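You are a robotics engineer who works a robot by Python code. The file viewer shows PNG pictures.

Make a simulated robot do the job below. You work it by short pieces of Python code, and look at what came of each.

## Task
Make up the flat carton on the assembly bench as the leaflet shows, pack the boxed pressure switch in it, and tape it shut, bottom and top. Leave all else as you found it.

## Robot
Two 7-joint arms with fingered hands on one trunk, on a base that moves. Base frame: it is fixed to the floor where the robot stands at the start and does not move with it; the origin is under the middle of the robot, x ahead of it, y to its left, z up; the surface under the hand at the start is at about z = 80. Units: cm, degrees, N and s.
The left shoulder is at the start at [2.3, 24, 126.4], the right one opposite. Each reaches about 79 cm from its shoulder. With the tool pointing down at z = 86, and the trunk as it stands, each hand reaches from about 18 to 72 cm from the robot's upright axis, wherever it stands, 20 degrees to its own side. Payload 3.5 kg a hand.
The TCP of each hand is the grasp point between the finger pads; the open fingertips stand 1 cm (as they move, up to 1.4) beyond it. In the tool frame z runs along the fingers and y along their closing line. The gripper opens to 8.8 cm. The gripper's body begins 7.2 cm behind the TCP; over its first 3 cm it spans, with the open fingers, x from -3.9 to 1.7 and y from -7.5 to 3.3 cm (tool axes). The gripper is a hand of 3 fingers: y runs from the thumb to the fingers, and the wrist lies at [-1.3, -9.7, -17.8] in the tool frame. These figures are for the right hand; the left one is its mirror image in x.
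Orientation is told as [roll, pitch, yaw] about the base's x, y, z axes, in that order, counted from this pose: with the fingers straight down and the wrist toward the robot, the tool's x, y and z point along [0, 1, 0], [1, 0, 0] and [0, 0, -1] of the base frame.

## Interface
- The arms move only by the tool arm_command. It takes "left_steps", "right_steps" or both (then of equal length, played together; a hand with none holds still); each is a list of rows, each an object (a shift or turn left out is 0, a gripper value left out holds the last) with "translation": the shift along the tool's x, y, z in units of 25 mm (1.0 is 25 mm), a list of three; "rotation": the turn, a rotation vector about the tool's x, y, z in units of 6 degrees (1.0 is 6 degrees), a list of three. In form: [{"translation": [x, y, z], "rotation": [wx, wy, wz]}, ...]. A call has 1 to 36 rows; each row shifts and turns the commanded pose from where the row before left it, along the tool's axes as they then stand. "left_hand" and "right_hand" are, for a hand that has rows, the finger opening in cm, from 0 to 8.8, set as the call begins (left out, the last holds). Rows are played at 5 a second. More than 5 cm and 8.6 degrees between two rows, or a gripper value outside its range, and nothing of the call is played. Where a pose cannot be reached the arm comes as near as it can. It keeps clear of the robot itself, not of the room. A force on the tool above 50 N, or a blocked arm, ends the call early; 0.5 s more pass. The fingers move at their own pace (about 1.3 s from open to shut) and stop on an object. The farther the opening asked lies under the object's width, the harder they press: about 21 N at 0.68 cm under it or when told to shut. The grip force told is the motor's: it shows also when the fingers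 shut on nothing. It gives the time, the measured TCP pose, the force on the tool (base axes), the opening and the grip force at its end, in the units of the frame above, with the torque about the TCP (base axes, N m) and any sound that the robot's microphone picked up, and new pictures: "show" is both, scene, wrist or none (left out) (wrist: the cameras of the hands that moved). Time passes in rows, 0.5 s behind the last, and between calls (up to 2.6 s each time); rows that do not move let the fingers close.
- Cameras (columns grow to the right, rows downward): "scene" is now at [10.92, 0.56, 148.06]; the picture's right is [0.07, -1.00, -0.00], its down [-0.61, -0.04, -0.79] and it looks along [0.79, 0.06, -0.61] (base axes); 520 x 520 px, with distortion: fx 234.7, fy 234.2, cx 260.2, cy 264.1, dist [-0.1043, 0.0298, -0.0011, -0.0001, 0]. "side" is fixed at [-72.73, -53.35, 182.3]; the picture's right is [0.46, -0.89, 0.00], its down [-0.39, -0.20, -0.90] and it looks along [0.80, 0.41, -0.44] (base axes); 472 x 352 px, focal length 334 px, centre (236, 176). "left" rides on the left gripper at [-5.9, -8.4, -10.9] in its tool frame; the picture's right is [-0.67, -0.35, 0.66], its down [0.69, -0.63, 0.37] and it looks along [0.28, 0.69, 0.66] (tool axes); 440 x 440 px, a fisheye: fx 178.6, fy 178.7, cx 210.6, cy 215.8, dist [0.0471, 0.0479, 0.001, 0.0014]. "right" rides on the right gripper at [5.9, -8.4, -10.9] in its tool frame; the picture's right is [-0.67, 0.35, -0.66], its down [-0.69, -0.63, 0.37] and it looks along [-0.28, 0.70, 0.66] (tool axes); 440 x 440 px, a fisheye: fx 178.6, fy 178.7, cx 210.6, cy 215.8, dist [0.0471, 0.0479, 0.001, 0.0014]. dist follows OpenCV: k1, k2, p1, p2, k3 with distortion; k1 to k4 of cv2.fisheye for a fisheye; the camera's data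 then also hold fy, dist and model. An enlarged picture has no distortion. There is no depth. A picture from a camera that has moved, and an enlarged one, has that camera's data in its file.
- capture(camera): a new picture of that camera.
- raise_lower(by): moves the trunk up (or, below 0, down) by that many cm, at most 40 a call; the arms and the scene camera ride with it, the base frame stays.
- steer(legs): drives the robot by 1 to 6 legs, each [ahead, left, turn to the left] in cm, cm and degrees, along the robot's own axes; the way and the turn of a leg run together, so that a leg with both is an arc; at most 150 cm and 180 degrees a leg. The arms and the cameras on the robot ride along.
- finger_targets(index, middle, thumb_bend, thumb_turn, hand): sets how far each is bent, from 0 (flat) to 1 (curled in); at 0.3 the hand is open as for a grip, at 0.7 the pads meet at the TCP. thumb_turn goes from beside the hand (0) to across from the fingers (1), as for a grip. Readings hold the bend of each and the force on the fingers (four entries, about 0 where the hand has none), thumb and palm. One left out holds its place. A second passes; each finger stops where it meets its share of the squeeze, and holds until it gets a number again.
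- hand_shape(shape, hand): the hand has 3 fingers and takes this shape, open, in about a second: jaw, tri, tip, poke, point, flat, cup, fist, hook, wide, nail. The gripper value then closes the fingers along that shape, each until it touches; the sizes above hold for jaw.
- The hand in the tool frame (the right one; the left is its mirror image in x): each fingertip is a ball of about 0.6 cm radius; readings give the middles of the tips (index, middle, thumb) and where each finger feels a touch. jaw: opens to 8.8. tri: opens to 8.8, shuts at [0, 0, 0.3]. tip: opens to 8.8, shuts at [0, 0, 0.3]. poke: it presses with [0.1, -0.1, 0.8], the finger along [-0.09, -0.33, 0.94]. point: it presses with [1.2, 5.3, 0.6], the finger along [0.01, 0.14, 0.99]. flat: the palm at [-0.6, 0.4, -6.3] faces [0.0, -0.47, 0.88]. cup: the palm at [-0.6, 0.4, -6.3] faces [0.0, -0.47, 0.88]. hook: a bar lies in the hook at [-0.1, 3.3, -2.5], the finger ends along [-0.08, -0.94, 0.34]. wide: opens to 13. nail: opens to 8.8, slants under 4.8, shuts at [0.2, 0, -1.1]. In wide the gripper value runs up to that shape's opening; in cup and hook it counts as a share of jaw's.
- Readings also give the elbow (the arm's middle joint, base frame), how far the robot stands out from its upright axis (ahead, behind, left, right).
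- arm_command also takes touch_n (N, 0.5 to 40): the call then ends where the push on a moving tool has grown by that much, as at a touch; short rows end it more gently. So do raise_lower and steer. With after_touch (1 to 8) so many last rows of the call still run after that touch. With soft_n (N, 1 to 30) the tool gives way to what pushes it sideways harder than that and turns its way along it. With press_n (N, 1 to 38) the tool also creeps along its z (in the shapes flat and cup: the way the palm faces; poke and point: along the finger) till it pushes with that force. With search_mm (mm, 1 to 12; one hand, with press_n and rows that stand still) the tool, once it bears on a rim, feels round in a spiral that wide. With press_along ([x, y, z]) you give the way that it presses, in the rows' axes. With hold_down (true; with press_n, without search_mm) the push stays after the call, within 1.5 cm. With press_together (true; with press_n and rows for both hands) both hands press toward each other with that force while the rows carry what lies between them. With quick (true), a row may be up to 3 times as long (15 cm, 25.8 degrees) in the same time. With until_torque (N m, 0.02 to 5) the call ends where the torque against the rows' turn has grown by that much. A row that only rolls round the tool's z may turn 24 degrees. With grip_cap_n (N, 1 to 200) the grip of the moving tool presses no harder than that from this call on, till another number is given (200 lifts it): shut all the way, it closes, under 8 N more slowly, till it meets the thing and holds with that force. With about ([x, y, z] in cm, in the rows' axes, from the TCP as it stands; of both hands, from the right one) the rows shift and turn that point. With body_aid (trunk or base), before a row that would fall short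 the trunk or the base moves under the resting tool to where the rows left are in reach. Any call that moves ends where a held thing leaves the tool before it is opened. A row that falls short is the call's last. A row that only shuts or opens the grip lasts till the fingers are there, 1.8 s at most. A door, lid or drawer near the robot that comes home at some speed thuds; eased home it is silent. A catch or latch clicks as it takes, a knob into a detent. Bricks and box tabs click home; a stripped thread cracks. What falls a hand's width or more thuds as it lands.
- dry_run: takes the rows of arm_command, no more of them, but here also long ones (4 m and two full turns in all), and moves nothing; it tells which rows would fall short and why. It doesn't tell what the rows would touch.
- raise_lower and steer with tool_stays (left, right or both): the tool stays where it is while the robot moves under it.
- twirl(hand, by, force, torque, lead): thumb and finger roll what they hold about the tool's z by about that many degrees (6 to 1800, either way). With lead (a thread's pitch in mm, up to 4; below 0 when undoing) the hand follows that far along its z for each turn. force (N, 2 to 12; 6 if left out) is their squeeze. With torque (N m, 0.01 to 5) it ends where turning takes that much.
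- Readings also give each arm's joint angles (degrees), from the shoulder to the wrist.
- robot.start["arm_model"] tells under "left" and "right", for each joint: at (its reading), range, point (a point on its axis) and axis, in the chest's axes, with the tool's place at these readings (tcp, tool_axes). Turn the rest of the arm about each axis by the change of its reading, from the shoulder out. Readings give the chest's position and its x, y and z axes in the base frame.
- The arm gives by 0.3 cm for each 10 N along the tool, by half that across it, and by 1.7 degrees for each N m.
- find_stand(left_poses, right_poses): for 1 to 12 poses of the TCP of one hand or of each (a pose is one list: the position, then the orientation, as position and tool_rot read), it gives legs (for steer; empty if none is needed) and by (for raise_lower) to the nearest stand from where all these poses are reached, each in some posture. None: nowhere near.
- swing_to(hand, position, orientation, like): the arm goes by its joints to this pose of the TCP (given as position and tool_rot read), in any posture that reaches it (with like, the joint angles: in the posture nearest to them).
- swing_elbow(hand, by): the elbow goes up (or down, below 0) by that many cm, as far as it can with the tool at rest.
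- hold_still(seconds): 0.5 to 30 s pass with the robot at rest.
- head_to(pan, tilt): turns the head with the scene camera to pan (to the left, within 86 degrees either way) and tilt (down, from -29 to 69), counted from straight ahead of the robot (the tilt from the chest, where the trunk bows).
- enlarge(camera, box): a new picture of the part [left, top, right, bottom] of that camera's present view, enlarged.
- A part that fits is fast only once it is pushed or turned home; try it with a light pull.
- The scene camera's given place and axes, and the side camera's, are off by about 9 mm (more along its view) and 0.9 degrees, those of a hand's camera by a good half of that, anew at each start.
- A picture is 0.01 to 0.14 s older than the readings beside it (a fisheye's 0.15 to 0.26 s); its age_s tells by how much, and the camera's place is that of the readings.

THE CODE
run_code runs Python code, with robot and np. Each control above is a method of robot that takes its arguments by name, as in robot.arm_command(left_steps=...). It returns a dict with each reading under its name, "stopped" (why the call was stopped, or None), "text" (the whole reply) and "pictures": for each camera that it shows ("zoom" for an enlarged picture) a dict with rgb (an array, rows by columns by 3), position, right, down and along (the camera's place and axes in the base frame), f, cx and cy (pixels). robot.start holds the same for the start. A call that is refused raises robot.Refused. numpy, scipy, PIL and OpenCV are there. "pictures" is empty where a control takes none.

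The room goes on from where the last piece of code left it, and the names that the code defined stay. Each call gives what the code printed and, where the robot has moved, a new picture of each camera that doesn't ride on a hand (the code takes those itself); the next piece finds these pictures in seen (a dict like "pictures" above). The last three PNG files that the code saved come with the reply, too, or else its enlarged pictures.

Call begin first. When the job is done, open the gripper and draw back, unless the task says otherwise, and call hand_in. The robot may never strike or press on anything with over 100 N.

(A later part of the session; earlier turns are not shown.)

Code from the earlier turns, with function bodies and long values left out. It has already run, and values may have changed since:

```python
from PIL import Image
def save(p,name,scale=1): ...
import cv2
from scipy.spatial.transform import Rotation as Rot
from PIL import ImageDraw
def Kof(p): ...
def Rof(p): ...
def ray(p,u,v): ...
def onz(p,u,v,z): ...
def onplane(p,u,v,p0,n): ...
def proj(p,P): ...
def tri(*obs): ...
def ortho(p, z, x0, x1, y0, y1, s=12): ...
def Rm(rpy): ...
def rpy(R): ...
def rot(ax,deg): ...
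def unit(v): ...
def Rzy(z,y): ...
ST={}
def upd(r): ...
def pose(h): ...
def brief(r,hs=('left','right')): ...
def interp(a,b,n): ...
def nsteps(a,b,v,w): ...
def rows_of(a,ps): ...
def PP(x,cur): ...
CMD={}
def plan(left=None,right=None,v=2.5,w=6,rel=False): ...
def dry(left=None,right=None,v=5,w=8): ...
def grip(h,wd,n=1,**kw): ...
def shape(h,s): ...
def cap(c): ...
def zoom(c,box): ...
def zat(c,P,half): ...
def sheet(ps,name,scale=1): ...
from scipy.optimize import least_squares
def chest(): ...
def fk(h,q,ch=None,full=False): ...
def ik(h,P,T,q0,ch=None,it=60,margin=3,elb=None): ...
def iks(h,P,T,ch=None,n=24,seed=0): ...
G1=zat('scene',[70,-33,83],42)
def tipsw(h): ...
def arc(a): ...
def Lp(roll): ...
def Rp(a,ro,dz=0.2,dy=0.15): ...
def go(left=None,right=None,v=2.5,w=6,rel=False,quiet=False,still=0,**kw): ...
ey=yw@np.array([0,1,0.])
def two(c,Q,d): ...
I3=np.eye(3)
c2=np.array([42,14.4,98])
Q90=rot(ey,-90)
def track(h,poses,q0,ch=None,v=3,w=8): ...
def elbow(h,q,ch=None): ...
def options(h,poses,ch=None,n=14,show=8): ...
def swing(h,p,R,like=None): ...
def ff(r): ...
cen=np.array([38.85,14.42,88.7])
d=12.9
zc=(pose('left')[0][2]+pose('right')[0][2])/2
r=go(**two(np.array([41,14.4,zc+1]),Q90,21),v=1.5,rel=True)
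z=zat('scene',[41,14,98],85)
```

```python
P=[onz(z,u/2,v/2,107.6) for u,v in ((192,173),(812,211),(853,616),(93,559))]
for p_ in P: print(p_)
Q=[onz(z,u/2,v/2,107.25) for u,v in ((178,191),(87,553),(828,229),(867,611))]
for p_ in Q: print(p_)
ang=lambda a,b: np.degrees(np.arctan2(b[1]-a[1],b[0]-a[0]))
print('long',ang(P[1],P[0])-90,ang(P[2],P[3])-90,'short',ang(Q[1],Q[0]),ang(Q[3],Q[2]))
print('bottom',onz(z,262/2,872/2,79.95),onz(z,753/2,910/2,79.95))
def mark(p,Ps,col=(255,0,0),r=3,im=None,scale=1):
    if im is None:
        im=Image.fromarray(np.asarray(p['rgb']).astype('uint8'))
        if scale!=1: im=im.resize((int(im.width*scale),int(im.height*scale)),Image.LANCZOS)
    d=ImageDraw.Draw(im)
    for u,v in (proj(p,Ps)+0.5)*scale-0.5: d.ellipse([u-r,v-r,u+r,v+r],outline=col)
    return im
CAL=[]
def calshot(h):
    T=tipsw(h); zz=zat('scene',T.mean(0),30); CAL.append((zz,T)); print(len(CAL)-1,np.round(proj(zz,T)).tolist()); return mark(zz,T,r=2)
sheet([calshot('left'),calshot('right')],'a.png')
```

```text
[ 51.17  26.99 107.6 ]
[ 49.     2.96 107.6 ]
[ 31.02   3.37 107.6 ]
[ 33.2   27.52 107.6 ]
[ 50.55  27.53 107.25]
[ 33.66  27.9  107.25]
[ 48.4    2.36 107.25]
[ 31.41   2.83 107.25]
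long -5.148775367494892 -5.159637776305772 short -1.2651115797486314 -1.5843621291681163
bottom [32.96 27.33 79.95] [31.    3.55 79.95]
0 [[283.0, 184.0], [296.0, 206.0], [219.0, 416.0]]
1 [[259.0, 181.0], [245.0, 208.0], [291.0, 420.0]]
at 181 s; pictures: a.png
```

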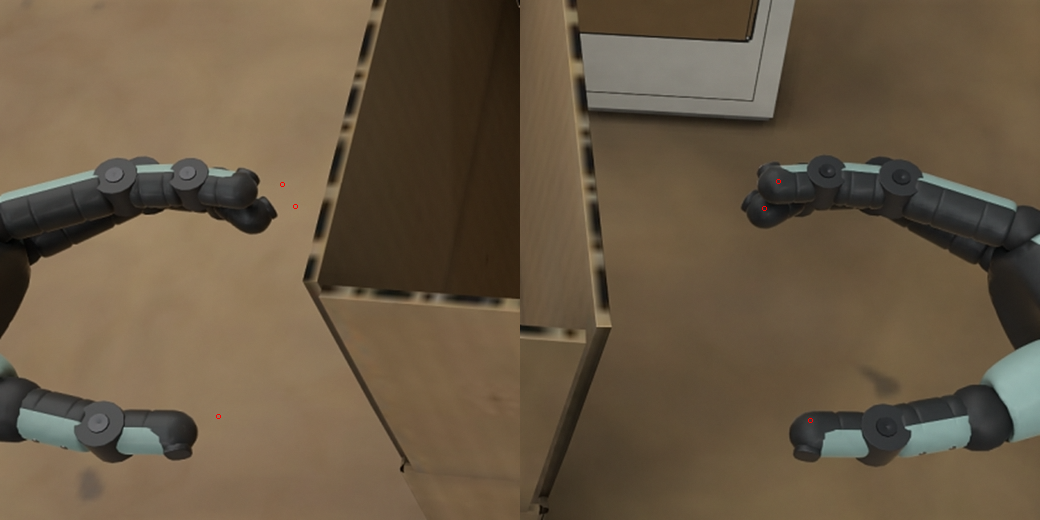

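```python
Rl=pose('left')[1]; Rr_=pose('right')[1]
go(left=([54,44,87],Rl),right=([46,-20,87],Rr_),still=3)
a=[calshot('left'),calshot('right')]
go(left=[([42,38,100],Rl),([42,32,118],Rl)],right=[([42,-12,100],Rr_),([42,-4,118],Rr_)],still=3)
a+=[calshot('left'),calshot('right')]
sheet(a[:2],'a.png'); sheet(a[2:],'b.png')
go(left=[([55,22,118],Rl)],right=[([32,8,116],Rr_)],still=3)
sheet([calshot('left'),calshot('right')],'c.png')
```

```text
L [50.38 41.3  88.96] [-89.8  -0.1  -1.9] F [-0.6  0.  -0.2] M [-0.03  0.04 -0.01] w 7.03 g 0.0 elb [ 22.  48. 106.]
R [ 45.16 -18.17  87.88] [90.  -0.1 -1.8] F [ 0.  -0.5 -0.3] M [0.01 0.01 0.05] w 7.19 g 0.2 elb [ 12. -25. 100.]
  > left hand out of reach, approached as far as the arm can: row 6 (row 6: the arm is stretched; short by 2.5 cm and 0.0 degrees)
  !! off target left 4.92 0.1
  !! off target right 2.2 0.1
2 [[281.0, 196.0], [294.0, 217.0], [224.0, 387.0]]
3 [[249.0, 187.0], [233.0, 210.0], [293.0, 391.0]]
L [ 42.03  32.1  118.05] [-89.7  -0.1  -1.9] F [ 0.9 -0.5 -0.3] M [0.   0.03 0.  ] w 7.03 g 0.2 elb [  8.  54. 103.]
R [ 42.16  -3.97 118.17] [90.   0.  -1.8] F [-0.4  0.1  0.2] M [-0.03  0.01 -0.01] w 7.19 g 0.1 elb [  8. -31. 104.]
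4 [[300.0, 168.0], [323.0, 216.0], [192.0, 435.0]]
5 [[245.0, 165.0], [222.0, 221.0], [306.0, 436.0]]
L [ 54.99  21.76 118.02] [-89.7  -0.1  -2. ] F [0.3 0.2 0.2] M [0.05 0.04 0.01] w 7.0 g 0.0 elb [ 21.  47. 105.]
R [ 33.13   6.51 116.29] [90.2  0.  -1.7] F [ 0.   0.7 -0.5] M [ 0.    0.01 -0.01] w 7.19 g 0.0 elb [  2. -16.  96.]
  > right hand out of reach, approached as far as the arm can: row 7 (row 7: joint 4 at its end (1 is at the shoulder); short by 1.8 cm and 0.0 degrees)
  !! off target right 1.89 0.2
6 [[282.0, 195.0], [290.0, 243.0], [234.0, 395.0]]
7 [[261.0, 137.0], [249.0, 191.0], [277.0, 496.0]]
at 189 s; pictures: scene, side, a.png, b.png, c.png
```

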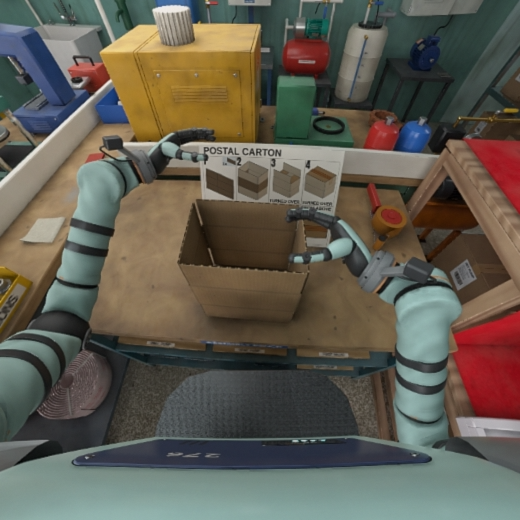

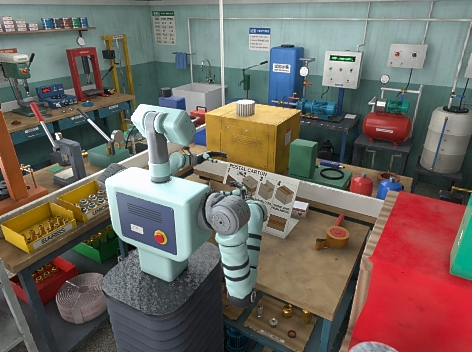

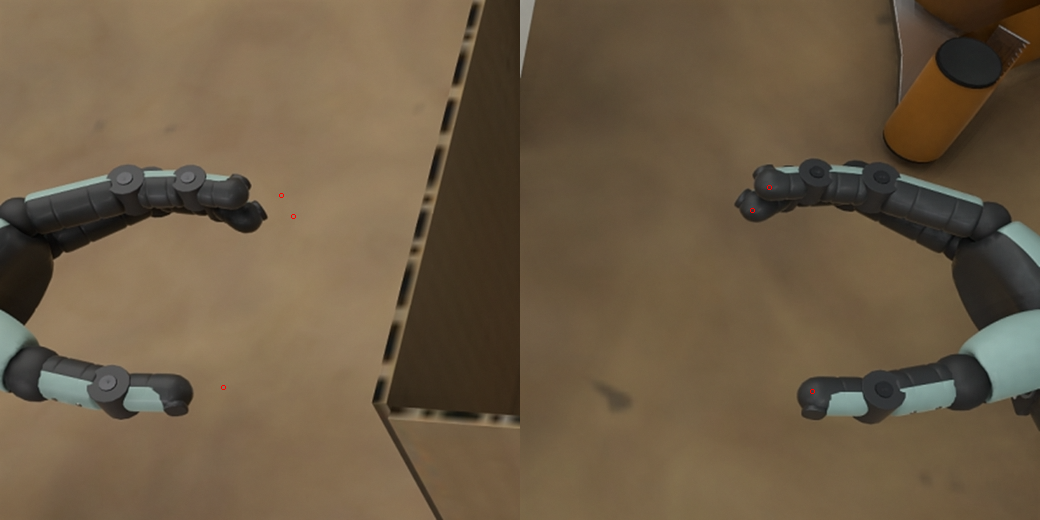

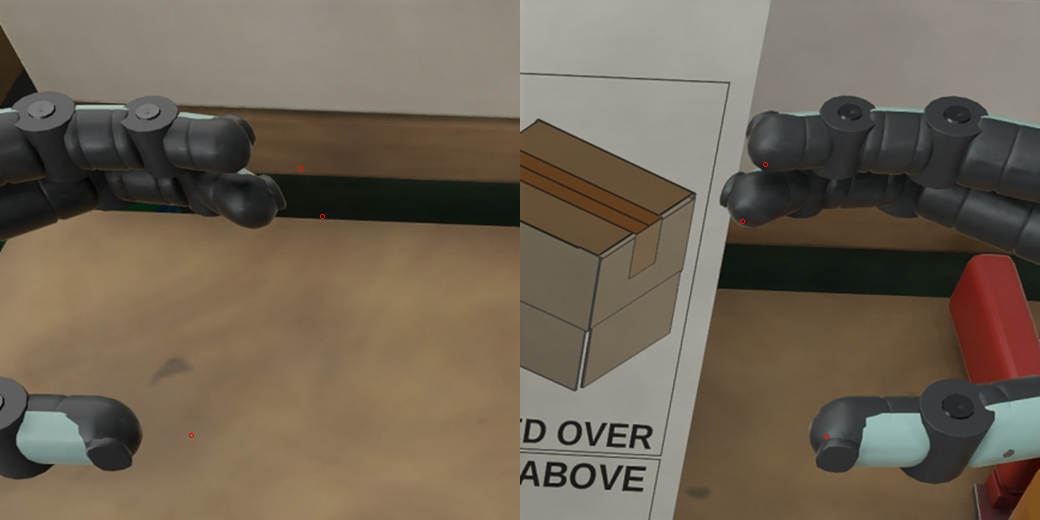

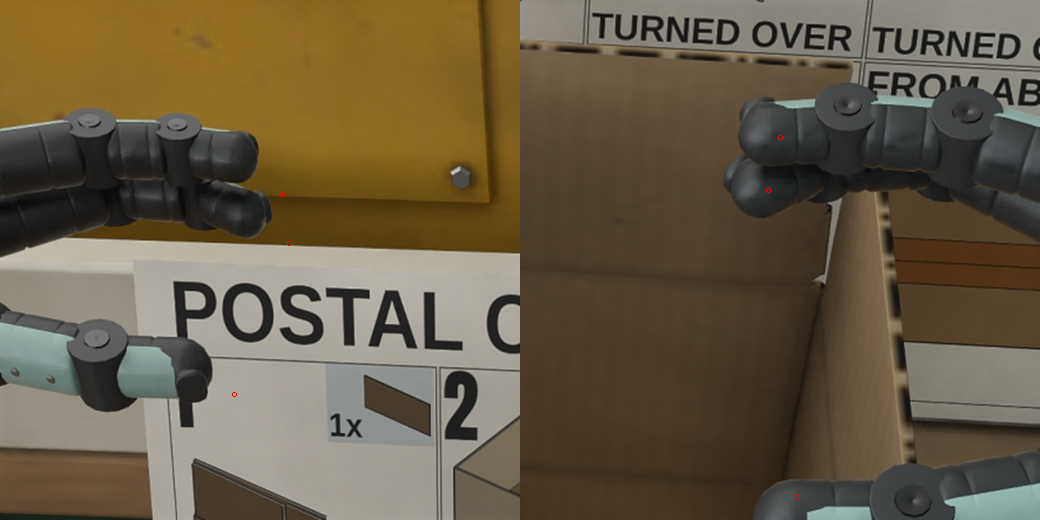

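```python
OBS=[[(238,189),(252,214),(178,430)],[(256,184),(244,210),(288,430)],[(232,193),(246,215),(176,390)],[(251,182),(236,206),(293,393)],[(222,144),(248,201),(113,427)],[(256,143),(233,198),(319,427)],[(233,157),(244,213),(187,364)],[(251,134),(243,187),(268,513)]]
def fixcam(p,x):
    q=dict(p); R=Rof(p); q['position']=np.array(p['position'])+R@x[:3]; R=R@Rot.from_rotvec(np.radians(x[3:6])).as_matrix()
    q['right'],q['down'],q['along']=R.T; return q
def res(x): return np.r_[np.concatenate([(proj(fixcam(c,x),T)-np.array(o)).ravel() for (c,T),o in zip(CAL,OBS)])/4,x/1.2]
s=least_squares(res,np.zeros(6)); XS=s.x; print(XS); print(np.round(res(XS)[:-6].reshape(8,6)*4))
FIX={'scene':XS}
def cap(c):
    p=robot.capture(camera=c)['pictures'][c]; return fixcam(p,FIX[c]) if c in FIX else p
def zoom(c,box):
    p=robot.enlarge(camera=c,box=[int(b) for b in box])['pictures']['zoom']; return fixcam(p,FIX[c]) if c in FIX else p
zf=fixcam(z,XS)
print([onz(zf,u/2,v/2,107.6) for u,v in ((192,173),(812,211),(853,616),(93,559))])
print('bottom',onz(zf,262/2,872/2,79.95),onz(zf,753/2,910/2,79.95))
```

```text
[ 0.11 -0.75  1.97 -0.57  0.49  0.29]
[[-2. -0. -2. -3. -8.  1.]
 [-0. -3. -3. -2.  2. -1.]
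 [ 3.  1.  3.  1. -1.  4.]
 [-0.  0. -3.  0.  3.  0.]
 [ 5.  3.  4. -3. -4.  4.]
 [-2. -4. -3.  1.  3. -1.]
 [ 6. -1.  4. -5.  2.  3.]
 [-1. -2. -6.  1.  2.  2.]]
[array([ 50.69,  25.67, 107.6 ]), array([ 48.55,   2.73, 107.6 ]), array([ 31.43,   3.24, 107.6 ]), array([ 33.66,  26.39, 107.6 ])]
bottom [33.57 26.36 79.95] [31.5   3.15 79.95]
at 189 s; pictures: none, as the robot has not moved
```

```python
go(left=[([44,36,118],Rl),([40,42,108],Rm([0,0,0]))],right=[([42,-8,118],Rr_),([44,-18,108],Rm([0,0,0]))])
r=upd(robot.swing_elbow(hand='right',by=12))
G2=zat('scene',[70,-33,83],36)
go(right=([56,-36,99],Rm([0,-10,-35])),still=2)
G3=zat('right',[66,-33,83],75); G3f=cap('right')
save(G2,'a.png',2); save(G3,'b.png',2.3); save(G3f,'c.png',2)
```

```text
L [ 39.96  41.87 107.98] [-0.2  0.3  0. ] F [ 0.1 -0.4  0.2] M [-0.02  0.   -0.02] w 7.0 g 0.0 elb [ 12.  64. 119.]
R [ 44.13 -18.13 108.02] [-0.1  0.   0. ] F [-0.6 -0.1  1. ] M [-0.01 -0.02  0.01] w 7.19 g 0.0 elb [ 15. -38. 116.]
R [ 55.85 -36.02  98.8 ] [ -0.2  -9.8 -34.9] F [ 1.  -1.3  0. ] M [0.02 0.   0.02] w 7.19 g 0.1 elb [ 17. -38. 120.]
at 198 s; pictures: scene, side, a.png, b.png, c.png
```

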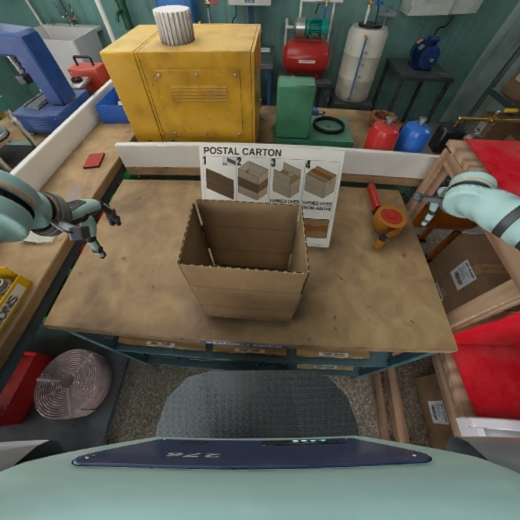

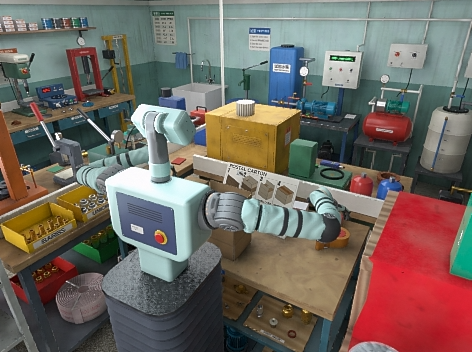

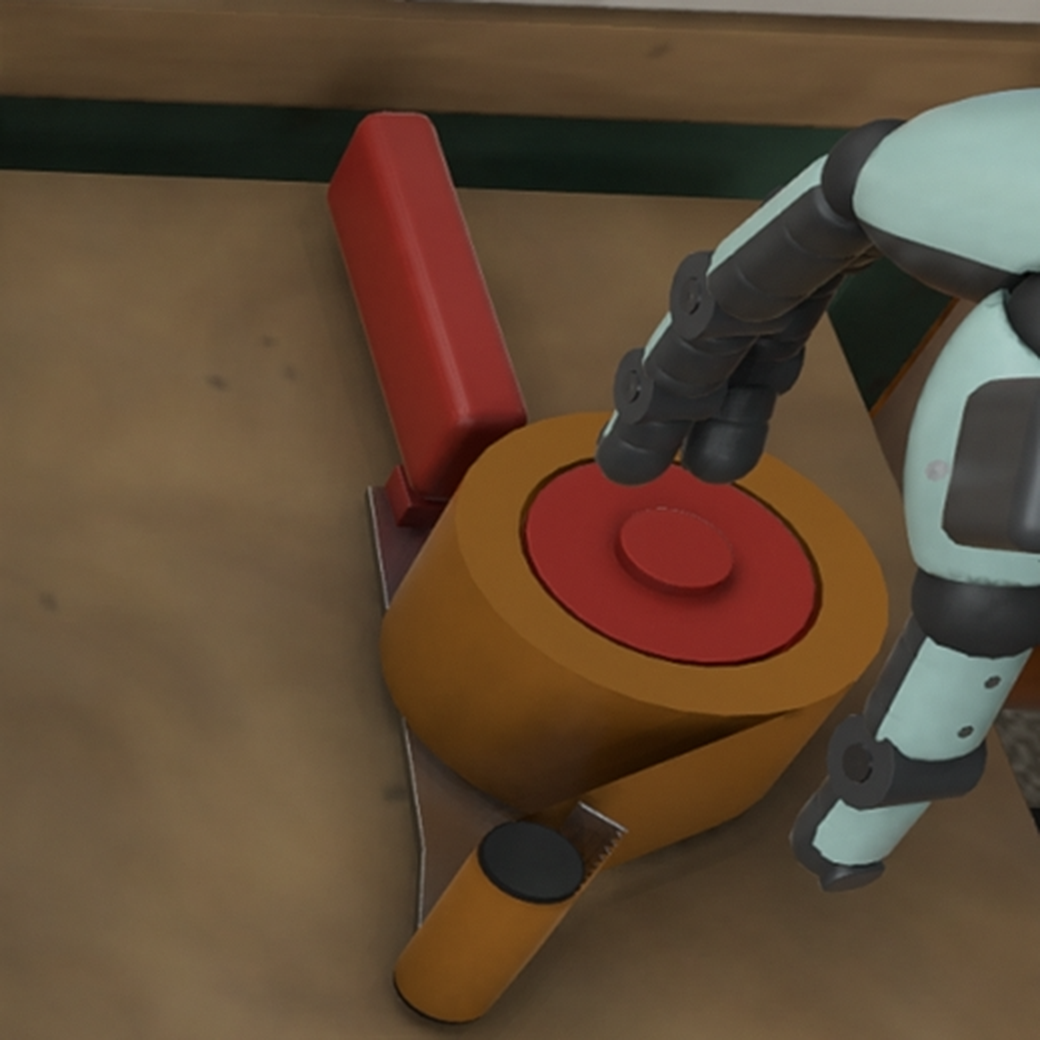

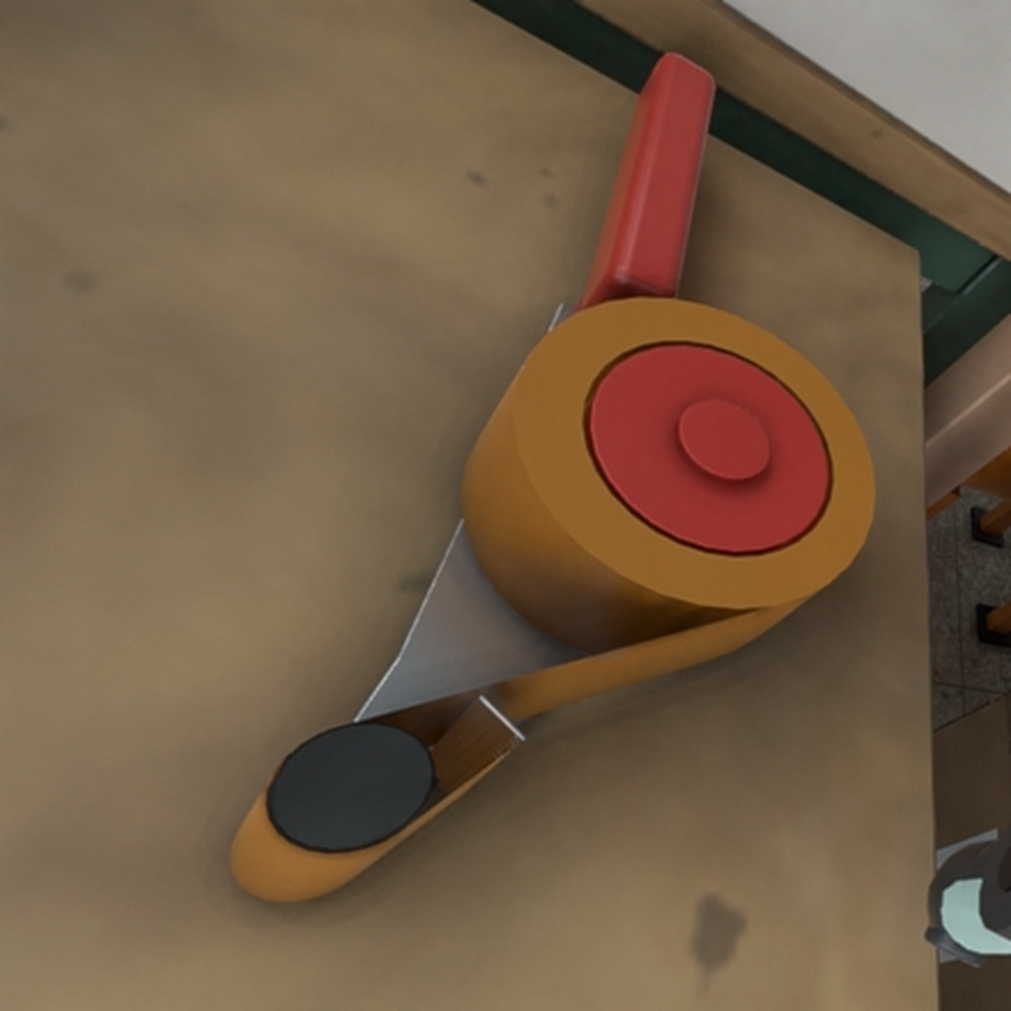

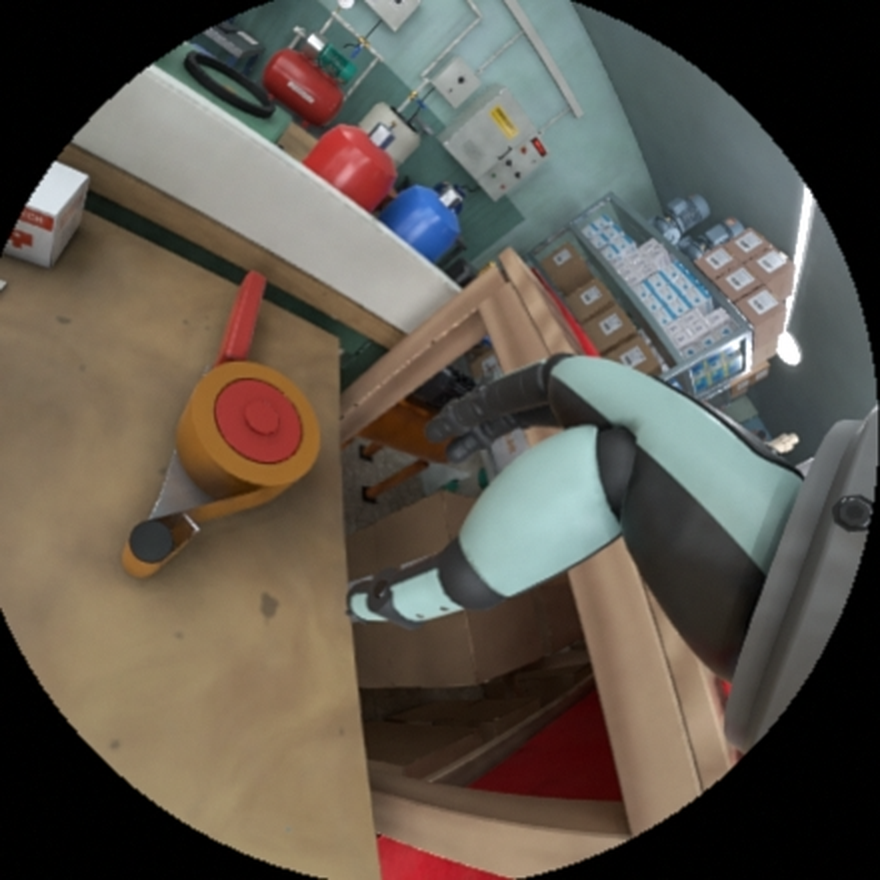

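```python
G1f=fixcam(G1,XS)
F={'roller':((523,802),(531,862),(351,787)),'btip':((599,760),(626,831),(523,739)),'bbase':((557,744),(580,802),(481,698)),'knob':((613,507),(675,548),(724,439)),'hfl':((345,172),(372,115),(668,55)),'hfr':((387,170),(428,115),(712,78)),'hnl':((440,428),(460,422),(620,282)),'hnr':((491,412),(524,418),(678,292))}
for k,(a,b,c_) in F.items():
    print(k,tri((G1f,a[0]/2,a[1]/2),(G2,b[0]/2,b[1]/2)),tri((G1f,a[0]/2,a[1]/2),(G2,b[0]/2,b[1]/2),(G3,c_[0]/2.3,c_[1]/2.3)))
print('roller bottom',onz(G2,447/2,985/2,80.2),onz(G1f,497/2,915/2,80.2))
a=ortho(G2,85.5,52,90,-44,-22,24); b=ortho(G3,85.5,52,90,-44,-22,24); sheet([a,b],'a.png')
```

```text
roller (array([ 56.61, -28.41,  85.87]), [0.03, 0.03]) (array([ 56.19, -27.98,  86.48]), [0.17, 0.09, 0.22])
btip (array([ 57.51, -31.  ,  85.88]), [0.02, 0.02]) (array([ 57.3 , -30.72,  86.21]), [0.12, 0.08, 0.19])
bbase (array([ 58.22, -29.99,  86.1 ]), [0.0, 0.0]) (array([ 58.12, -29.79,  86.31]), [0.12, 0.08, 0.2])
knob (array([ 66.6 , -35.  ,  86.14]), [0.01, 0.01]) (array([ 66.49, -34.75,  86.39]), [0.16, 0.14, 0.29])
hfl (array([ 86.61, -33.52,  83.82]), [0.04, 0.04]) (array([ 83.35, -31.8 ,  86.51]), [0.37, 0.27, 0.2])
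hfr (array([ 85.6 , -34.62,  84.52]), [0.03, 0.03]) (array([ 83.27, -33.34,  86.52]), [0.28, 0.22, 0.24])
hnl (array([ 73.06, -32.06,  84.35]), [0.01, 0.01]) (array([ 72.39, -31.57,  85.14]), [0.18, 0.1, 0.24])
hnr (array([ 73.13, -33.78,  84.49]), [0.04, 0.04]) (array([ 72.59, -33.3 ,  85.26]), [0.19, 0.22, 0.38])
roller bottom [ 57.05 -28.98  80.2 ] [ 57.18 -28.61  80.2 ]
at 198 s; pictures: a.png
```

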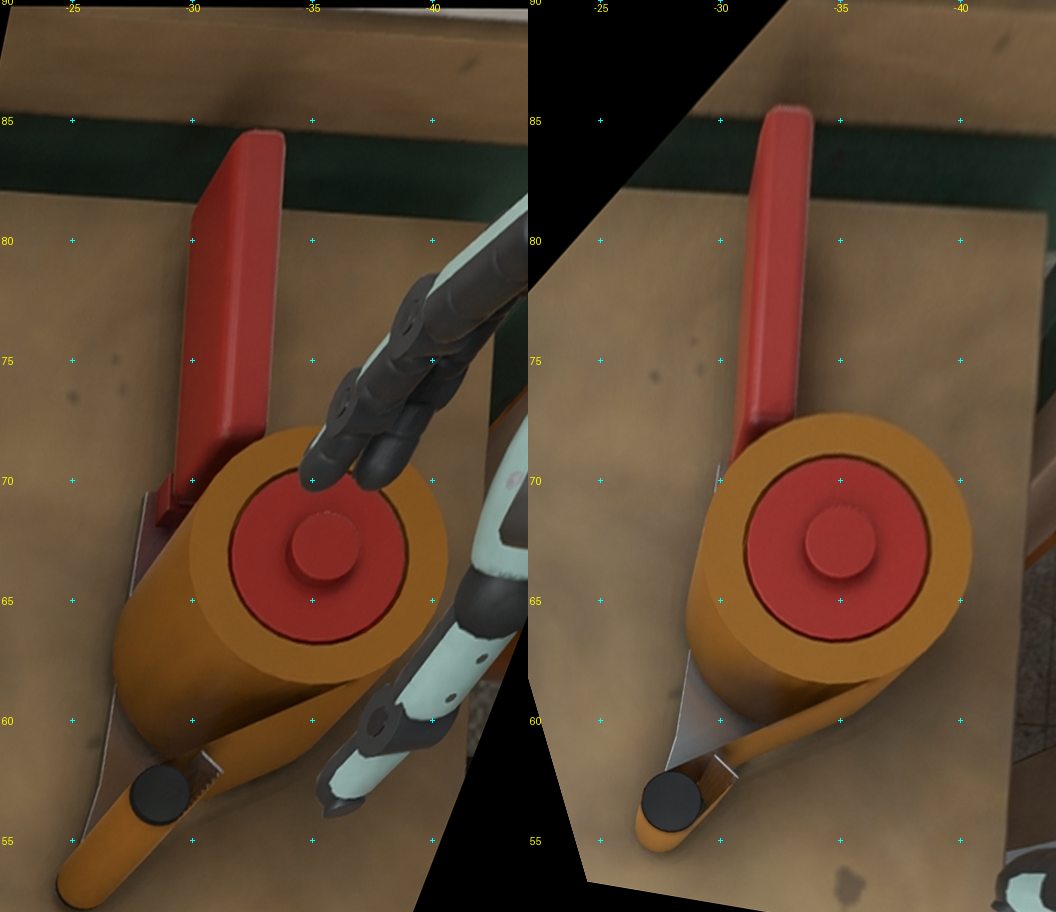

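```python
go(left=([44,46,112],Rm([0,0,0])),right=([50,-24,110],Rm([0,0,-20])),quiet=True)
TR=[(ST['trunk travel left (down, up)'],np.array(ST['chest position']),np.array(ST['chest axes']))]
for i in range(3):
    r=upd(robot.raise_lower(by=-10,tool_stays='both')); brief(r)
    TR.append((ST['trunk travel left (down, up)'],np.array(ST['chest position']),np.array(ST['chest axes'])))
    if r['stopped']: break
for t in TR: print(t[0],t[1],np.degrees(np.arcsin(t[2][2][0])))
CMD.clear()
```

```text
L [ 44.05  46.07 112.24] [ 0.4 -0.2  0.1] F [ 0.6  0.  -0.4] M [ 0.04 -0.01 -0.02] w 7.0 g 0.1 elb [ 14.  65. 119.]
R [ 50.03 -23.79 110.07] [  0.1  -0.2 -20.1] F [-0.1 -0.1 -0.2] M [0.05 0.03 0.  ] w 7.19 g 0.1 elb [ 18. -39. 121.]
L [ 44.13  46.04 112.27] [ 0.4 -0.2  0.1] F [-0.3  0.4  0.2] M [-0.01  0.    0.  ] w 7.0 g 0.0 elb [ 17.  64. 115.]
R [ 49.92 -23.81 110.11] [  0.1  -0.2 -20.1] F [ 0.5 -0.6  0. ] M [ 0.02 -0.02 -0.01] w 7.19 g 0.1 elb [ 21. -39. 114.]
L [ 44.06  46.13 112.17] [ 0.4 -0.2  0.1] F [ 0.7  1.1 -0.5] M [ 0.   -0.02  0.  ] w 7.0 g 0.1 elb [ 24.  62. 108.]
R [ 49.95 -23.77 110.01] [  0.1  -0.2 -20.1] F [ 0.   0.2 -0.4] M [-0.01 -0.02  0.01] w 7.19 g 0.0 elb [ 27. -36. 107.]
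[-33.9, 11.5] [ -1.63  12.1  126.35] 2.2465701692100444
[-23.9, 21.5] [  0.82  12.04 116.54] 7.0941409202816414
[-13.9, 31.5] [  5.14  12.03 105.58] 15.13534225844032
[-3.9, 41.5] [10.51 12.04 93.51] 25.79165720338236
at 208 s; pictures: scene, side
```

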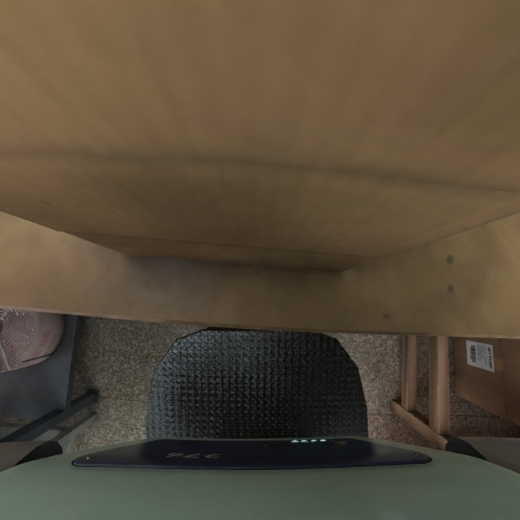

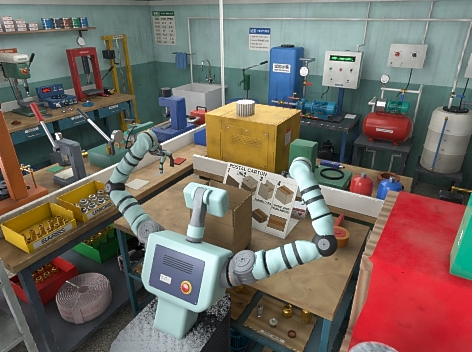

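```python
print(cap('scene')['position'])
r=upd(robot.raise_lower(by=30,tool_stays='both')); brief(r); print(r['chest position'],r['trunk travel left (down, up)'])
z=zat('scene',[41,14,98],85)
mark(z,[[50.69,25.67,107.6],[48.55,2.73,107.6],[31.43,3.24,107.6],[33.66,26.39,107.6],[33.57,26.36,79.95],[31.5,3.15,79.95]],scale=2,r=4).save('a.png')
```

```text
[ 28.69  11.93 104.6 ]
L [ 44.17  46.19 111.93] [ 0.4 -0.1  0.1] F [ 0.  -0.7 -0.4] M [ 0.02  0.01 -0.01] w 7.0 g 0.1 elb [ 12.  64. 137.]
R [ 50.06 -23.83 109.81] [  0.   -0.1 -20.1] F [ 0.4  0.1 -0.1] M [-0.03 -0.01 -0.01] w 7.19 g 0.1 elb [ 17. -39. 126.]
[-1.49, 12.16, 126.47] [-33.9, 11.5]
at 213 s; pictures: scene, side, a.png
```

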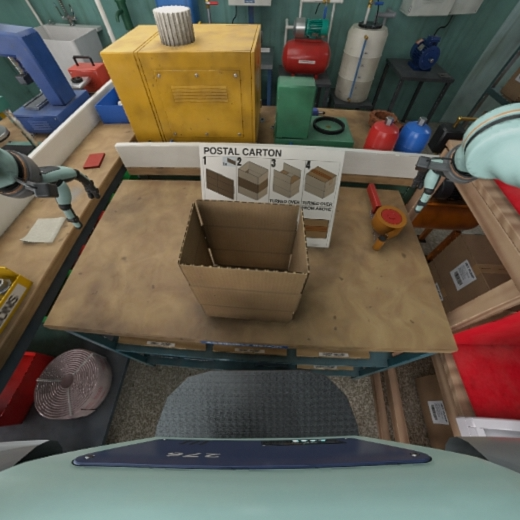

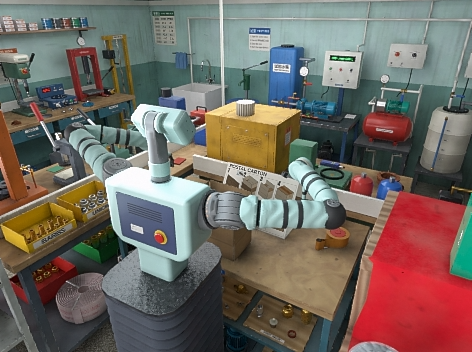

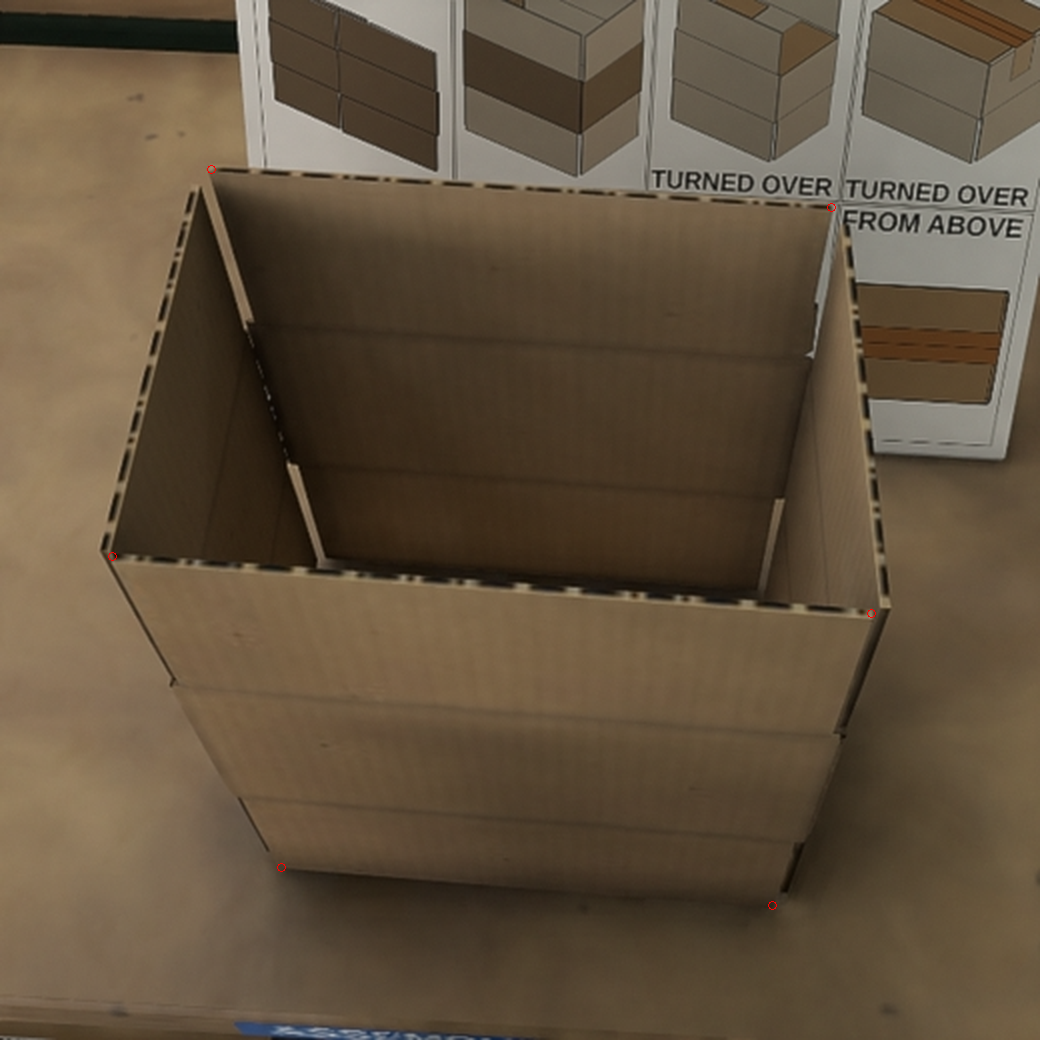

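```python
go(right=([44,-14,112],Rzy([0,1,0],[1,0,0])),quiet=True)
r=shape('right','wide'); print(r['right_fingertips'],r['right_gripper_width'],r['right_bend'])
ims=[]
p,R=pose('right')
for wd in (13,10.5):
    r=upd(robot.arm_command(right_steps=[{}]*3,right_hand=wd)); print(wd,r['right_fingertips'],r['right_gripper_width'],r['right_bend'])
    zz=zat('scene',p-5*R[:,2],62)
    # view resampled in the hand's y-z plane
    s_=24; ys=np.arange(10,-14,-1/s_); zs=np.arange(3,-22,-1/s_); Y,Z=np.meshgrid(ys,zs,indexing='ij')
    uv=proj(zz,p+np.c_[np.zeros(Y.size),Y.ravel(),Z.ravel()]@R.T).reshape(Y.shape+(2,)).astype('float32')
    im=Image.fromarray(cv2.remap(zz['rgb'],uv[...,0],uv[...,1],cv2.INTER_CUBIC)); d_=ImageDraw.Draw(im)
    for y in range(-14,11,2):
        d_.text((2,(10-y)*s_-5),str(y),fill=(255,255,0))
        for z_ in range(-22,4,2): d_.ellipse([(3-z_)*s_-1,(10-y)*s_-1,(3-z_)*s_+1,(10-y)*s_+1],fill=(0,255,255)); d_.text(((3-z_)*s_-5,2),str(z_),fill=(255,255,0))
    ims.append(im)
sheet(ims,'a.png')
```

```text
[[0.43, 6.96, -1.11], [-1.0, 6.78, -0.89], [-0.11, -6.96, -1.11]] 12.78 [0.14, 0.17, 0.0, 1.0]
13 [[0.43, 6.96, -1.11], [-1.01, 7.1, -1.07], [-0.03, -6.99, -1.3]] 12.9 [0.13, 0.15, 0.0, 1.0]
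10.5 [[0.52, 5.77, -0.26], [-0.98, 5.79, -0.14], [0.02, -5.91, -0.26]] 10.62 [0.25, 0.24, 0.0, 1.0]
at 220 s; pictures: scene, side, a.png
```

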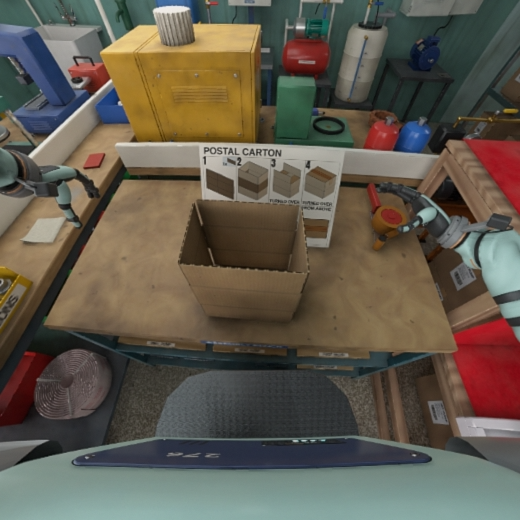

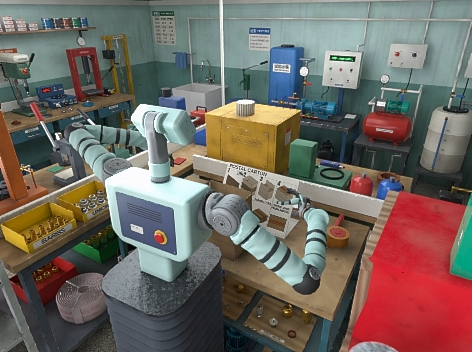

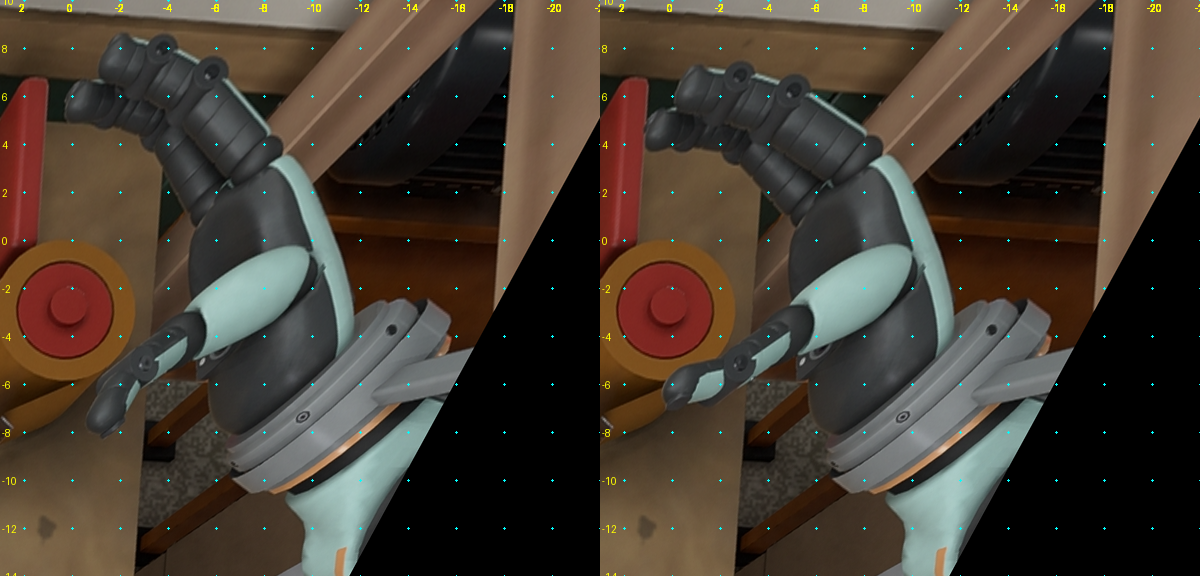

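```python
GUN0=dict(roll=np.array([66.9,-35.2]),roller=np.array([56.9,-28.6]))
go(right=([52,-24,102],Rm([0,0,-33.4])),right_hand=13,quiet=True)
r=upd(robot.swing_elbow(hand='left',by=-15))
r=upd(robot.raise_lower(by=-16,tool_stays='both')); brief(r); CMD.clear()
r=upd(robot.head_to(pan=-40,tilt=30))
Rg=Rm([0,0,-33.4])
dry(right=[([66.9,-35.2,92],Rg),([66.9,-35.2,83.7],Rg)])
r=go(right=[([62,-32,95],Rg),([66.75,-35.1,88.5],Rg)],still=2)
a=zat('scene',[65,-34,85],40); b=zat('right',[66.9,-35.2,85],90)
th_=np.radians(np.arange(0,360,15)); circ=np.c_[66.9+5.35*np.cos(th_),-35.2+5.35*np.sin(th_),np.full(24,85.45)]
sheet([mark(a,np.r_[circ,tipsw('right')],r=2),mark(b,np.r_[circ,tipsw('right')],r=2)],'a.png',1.6)
```

```text
L [ 44.2   46.19 112.27] [ 0.4 -0.2  0.1] F [-0.5 -0.1 -0.7] M [ 0.02  0.02 -0.03] w 7.0 g 0.1 elb [ 15.  64. 118.]
R [ 51.94 -23.93 101.99] [  0.6  -0.4 -33.2] F [ 0.   0.3 -0.1] M [ 0.01 -0.01  0.  ] w 12.95 g 0.1 elb [ 22. -39. 114.]
every row is in reach
right fingertips at the last pose, as now bent (base frame): [[72.9, -38.8, 84.9], [72.1, -40.0, 84.8], [60.8, -31.3, 85.0]]
R [ 66.58 -35.18  88.62] [  0.    0.1 -33.6] F [ 0.6  0.4 -0.3] M [-0.02 -0.01 -0.02] w 12.95 g 0.1 elb [ 29. -34. 105.]
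at 234 s; pictures: scene, side, a.png
```

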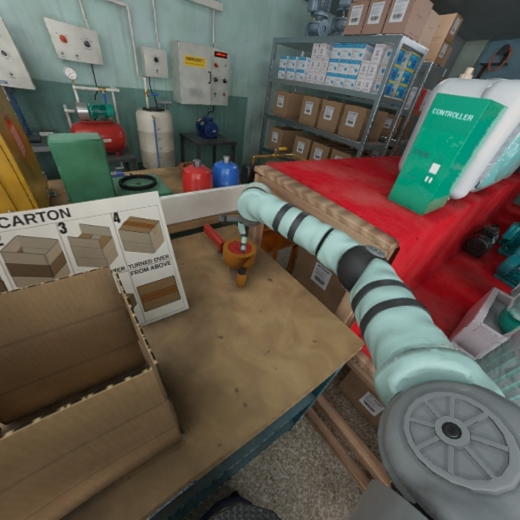

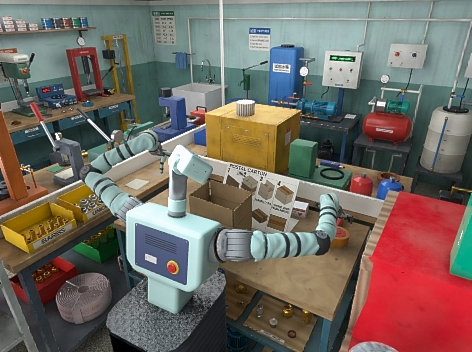

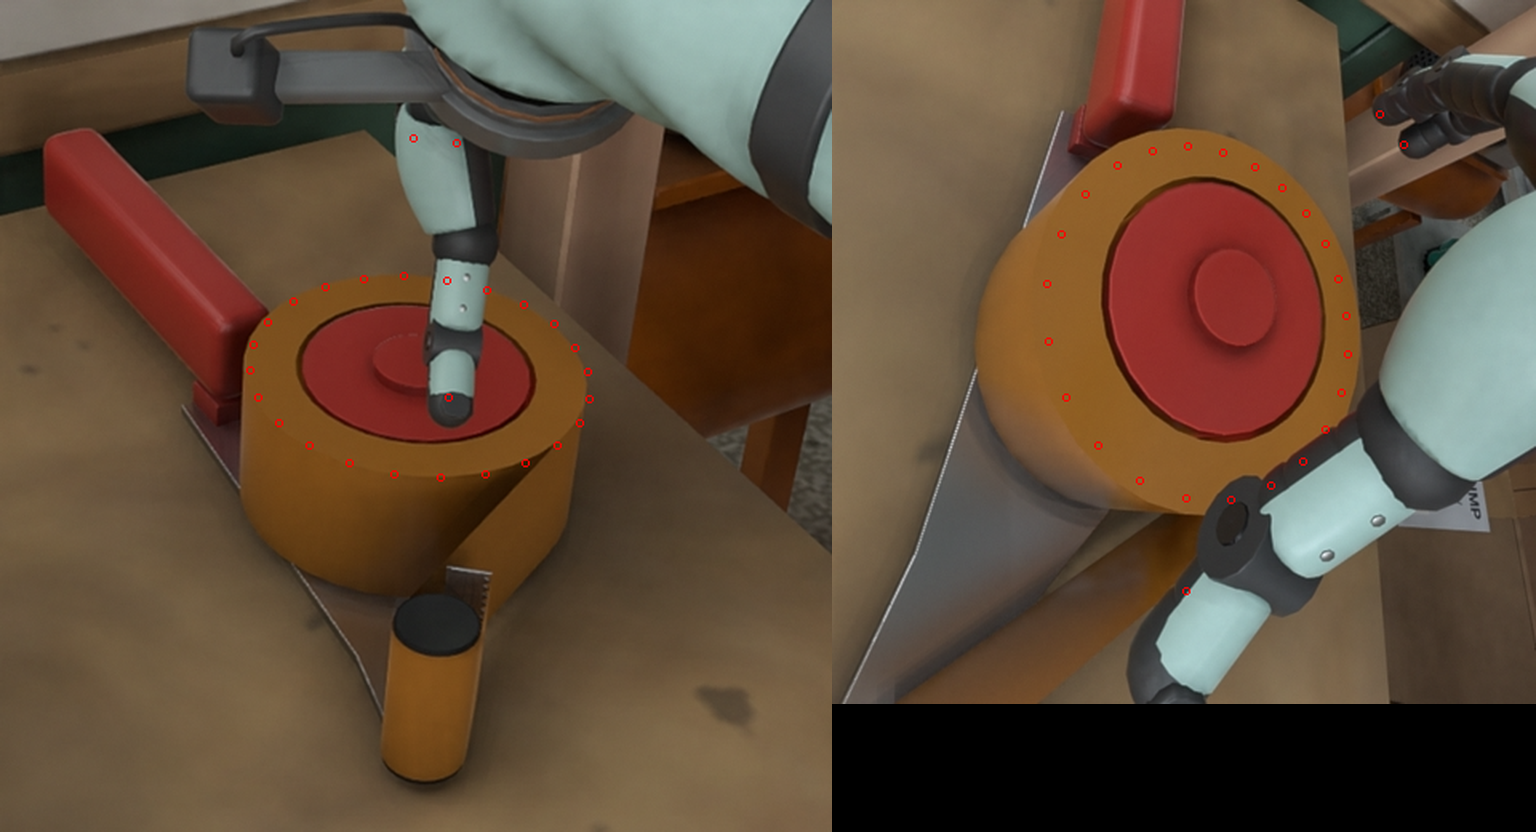

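```python
HC=[(b,tipsw('right'),[((1390/1.6-520),108/1.6),((1417/1.6-520),138/1.6),((1165/1.6-520),668/1.6)])]
r=go(right=([66.75,-35.0,83.6],Rg),v=0.4,touch_n=3,still=1)
if not r['bad']:
    r=upd(robot.arm_command(right_steps=[{}]*8,right_hand=0)); brief(r,['right']); print(r['right_fingertips'],r['right_finger forces'],r['right_bend'])
a=zat('scene',[65,-34,85],40); b=cap('right'); sheet([a,b],'a.png',1.6)
```

```text
R [ 66.75 -34.92  83.5 ] [ -0.1   0.2 -33.2] F [-0.3  0.3 -1.1] M [0.   0.03 0.  ] w 12.95 g 0.1 elb [ 29. -33. 103.]
R [ 66.81 -34.88  83.66] [ -0.1   0.1 -33.3] F [ 1.9 -1.   4.1] M [-0.11 -0.16 -0.06] w 11.26 g 18.2 elb [ 29. -33. 103.]
  > right_touch: [[0.5, 5.51, -1.8], [-0.98, 5.42, -0.17], [-0.23, -5.13, -1.83]]
[[0.5, 5.96, -0.62], [-1.02, 5.7, -0.24], [0.11, -6.02, -0.44]] [5.4, 6.6, 0.1, 0.0, 7.7, 0.0] [0.24, 0.25, 0.0, 1.0]
at 239 s; pictures: scene, side, a.png
```

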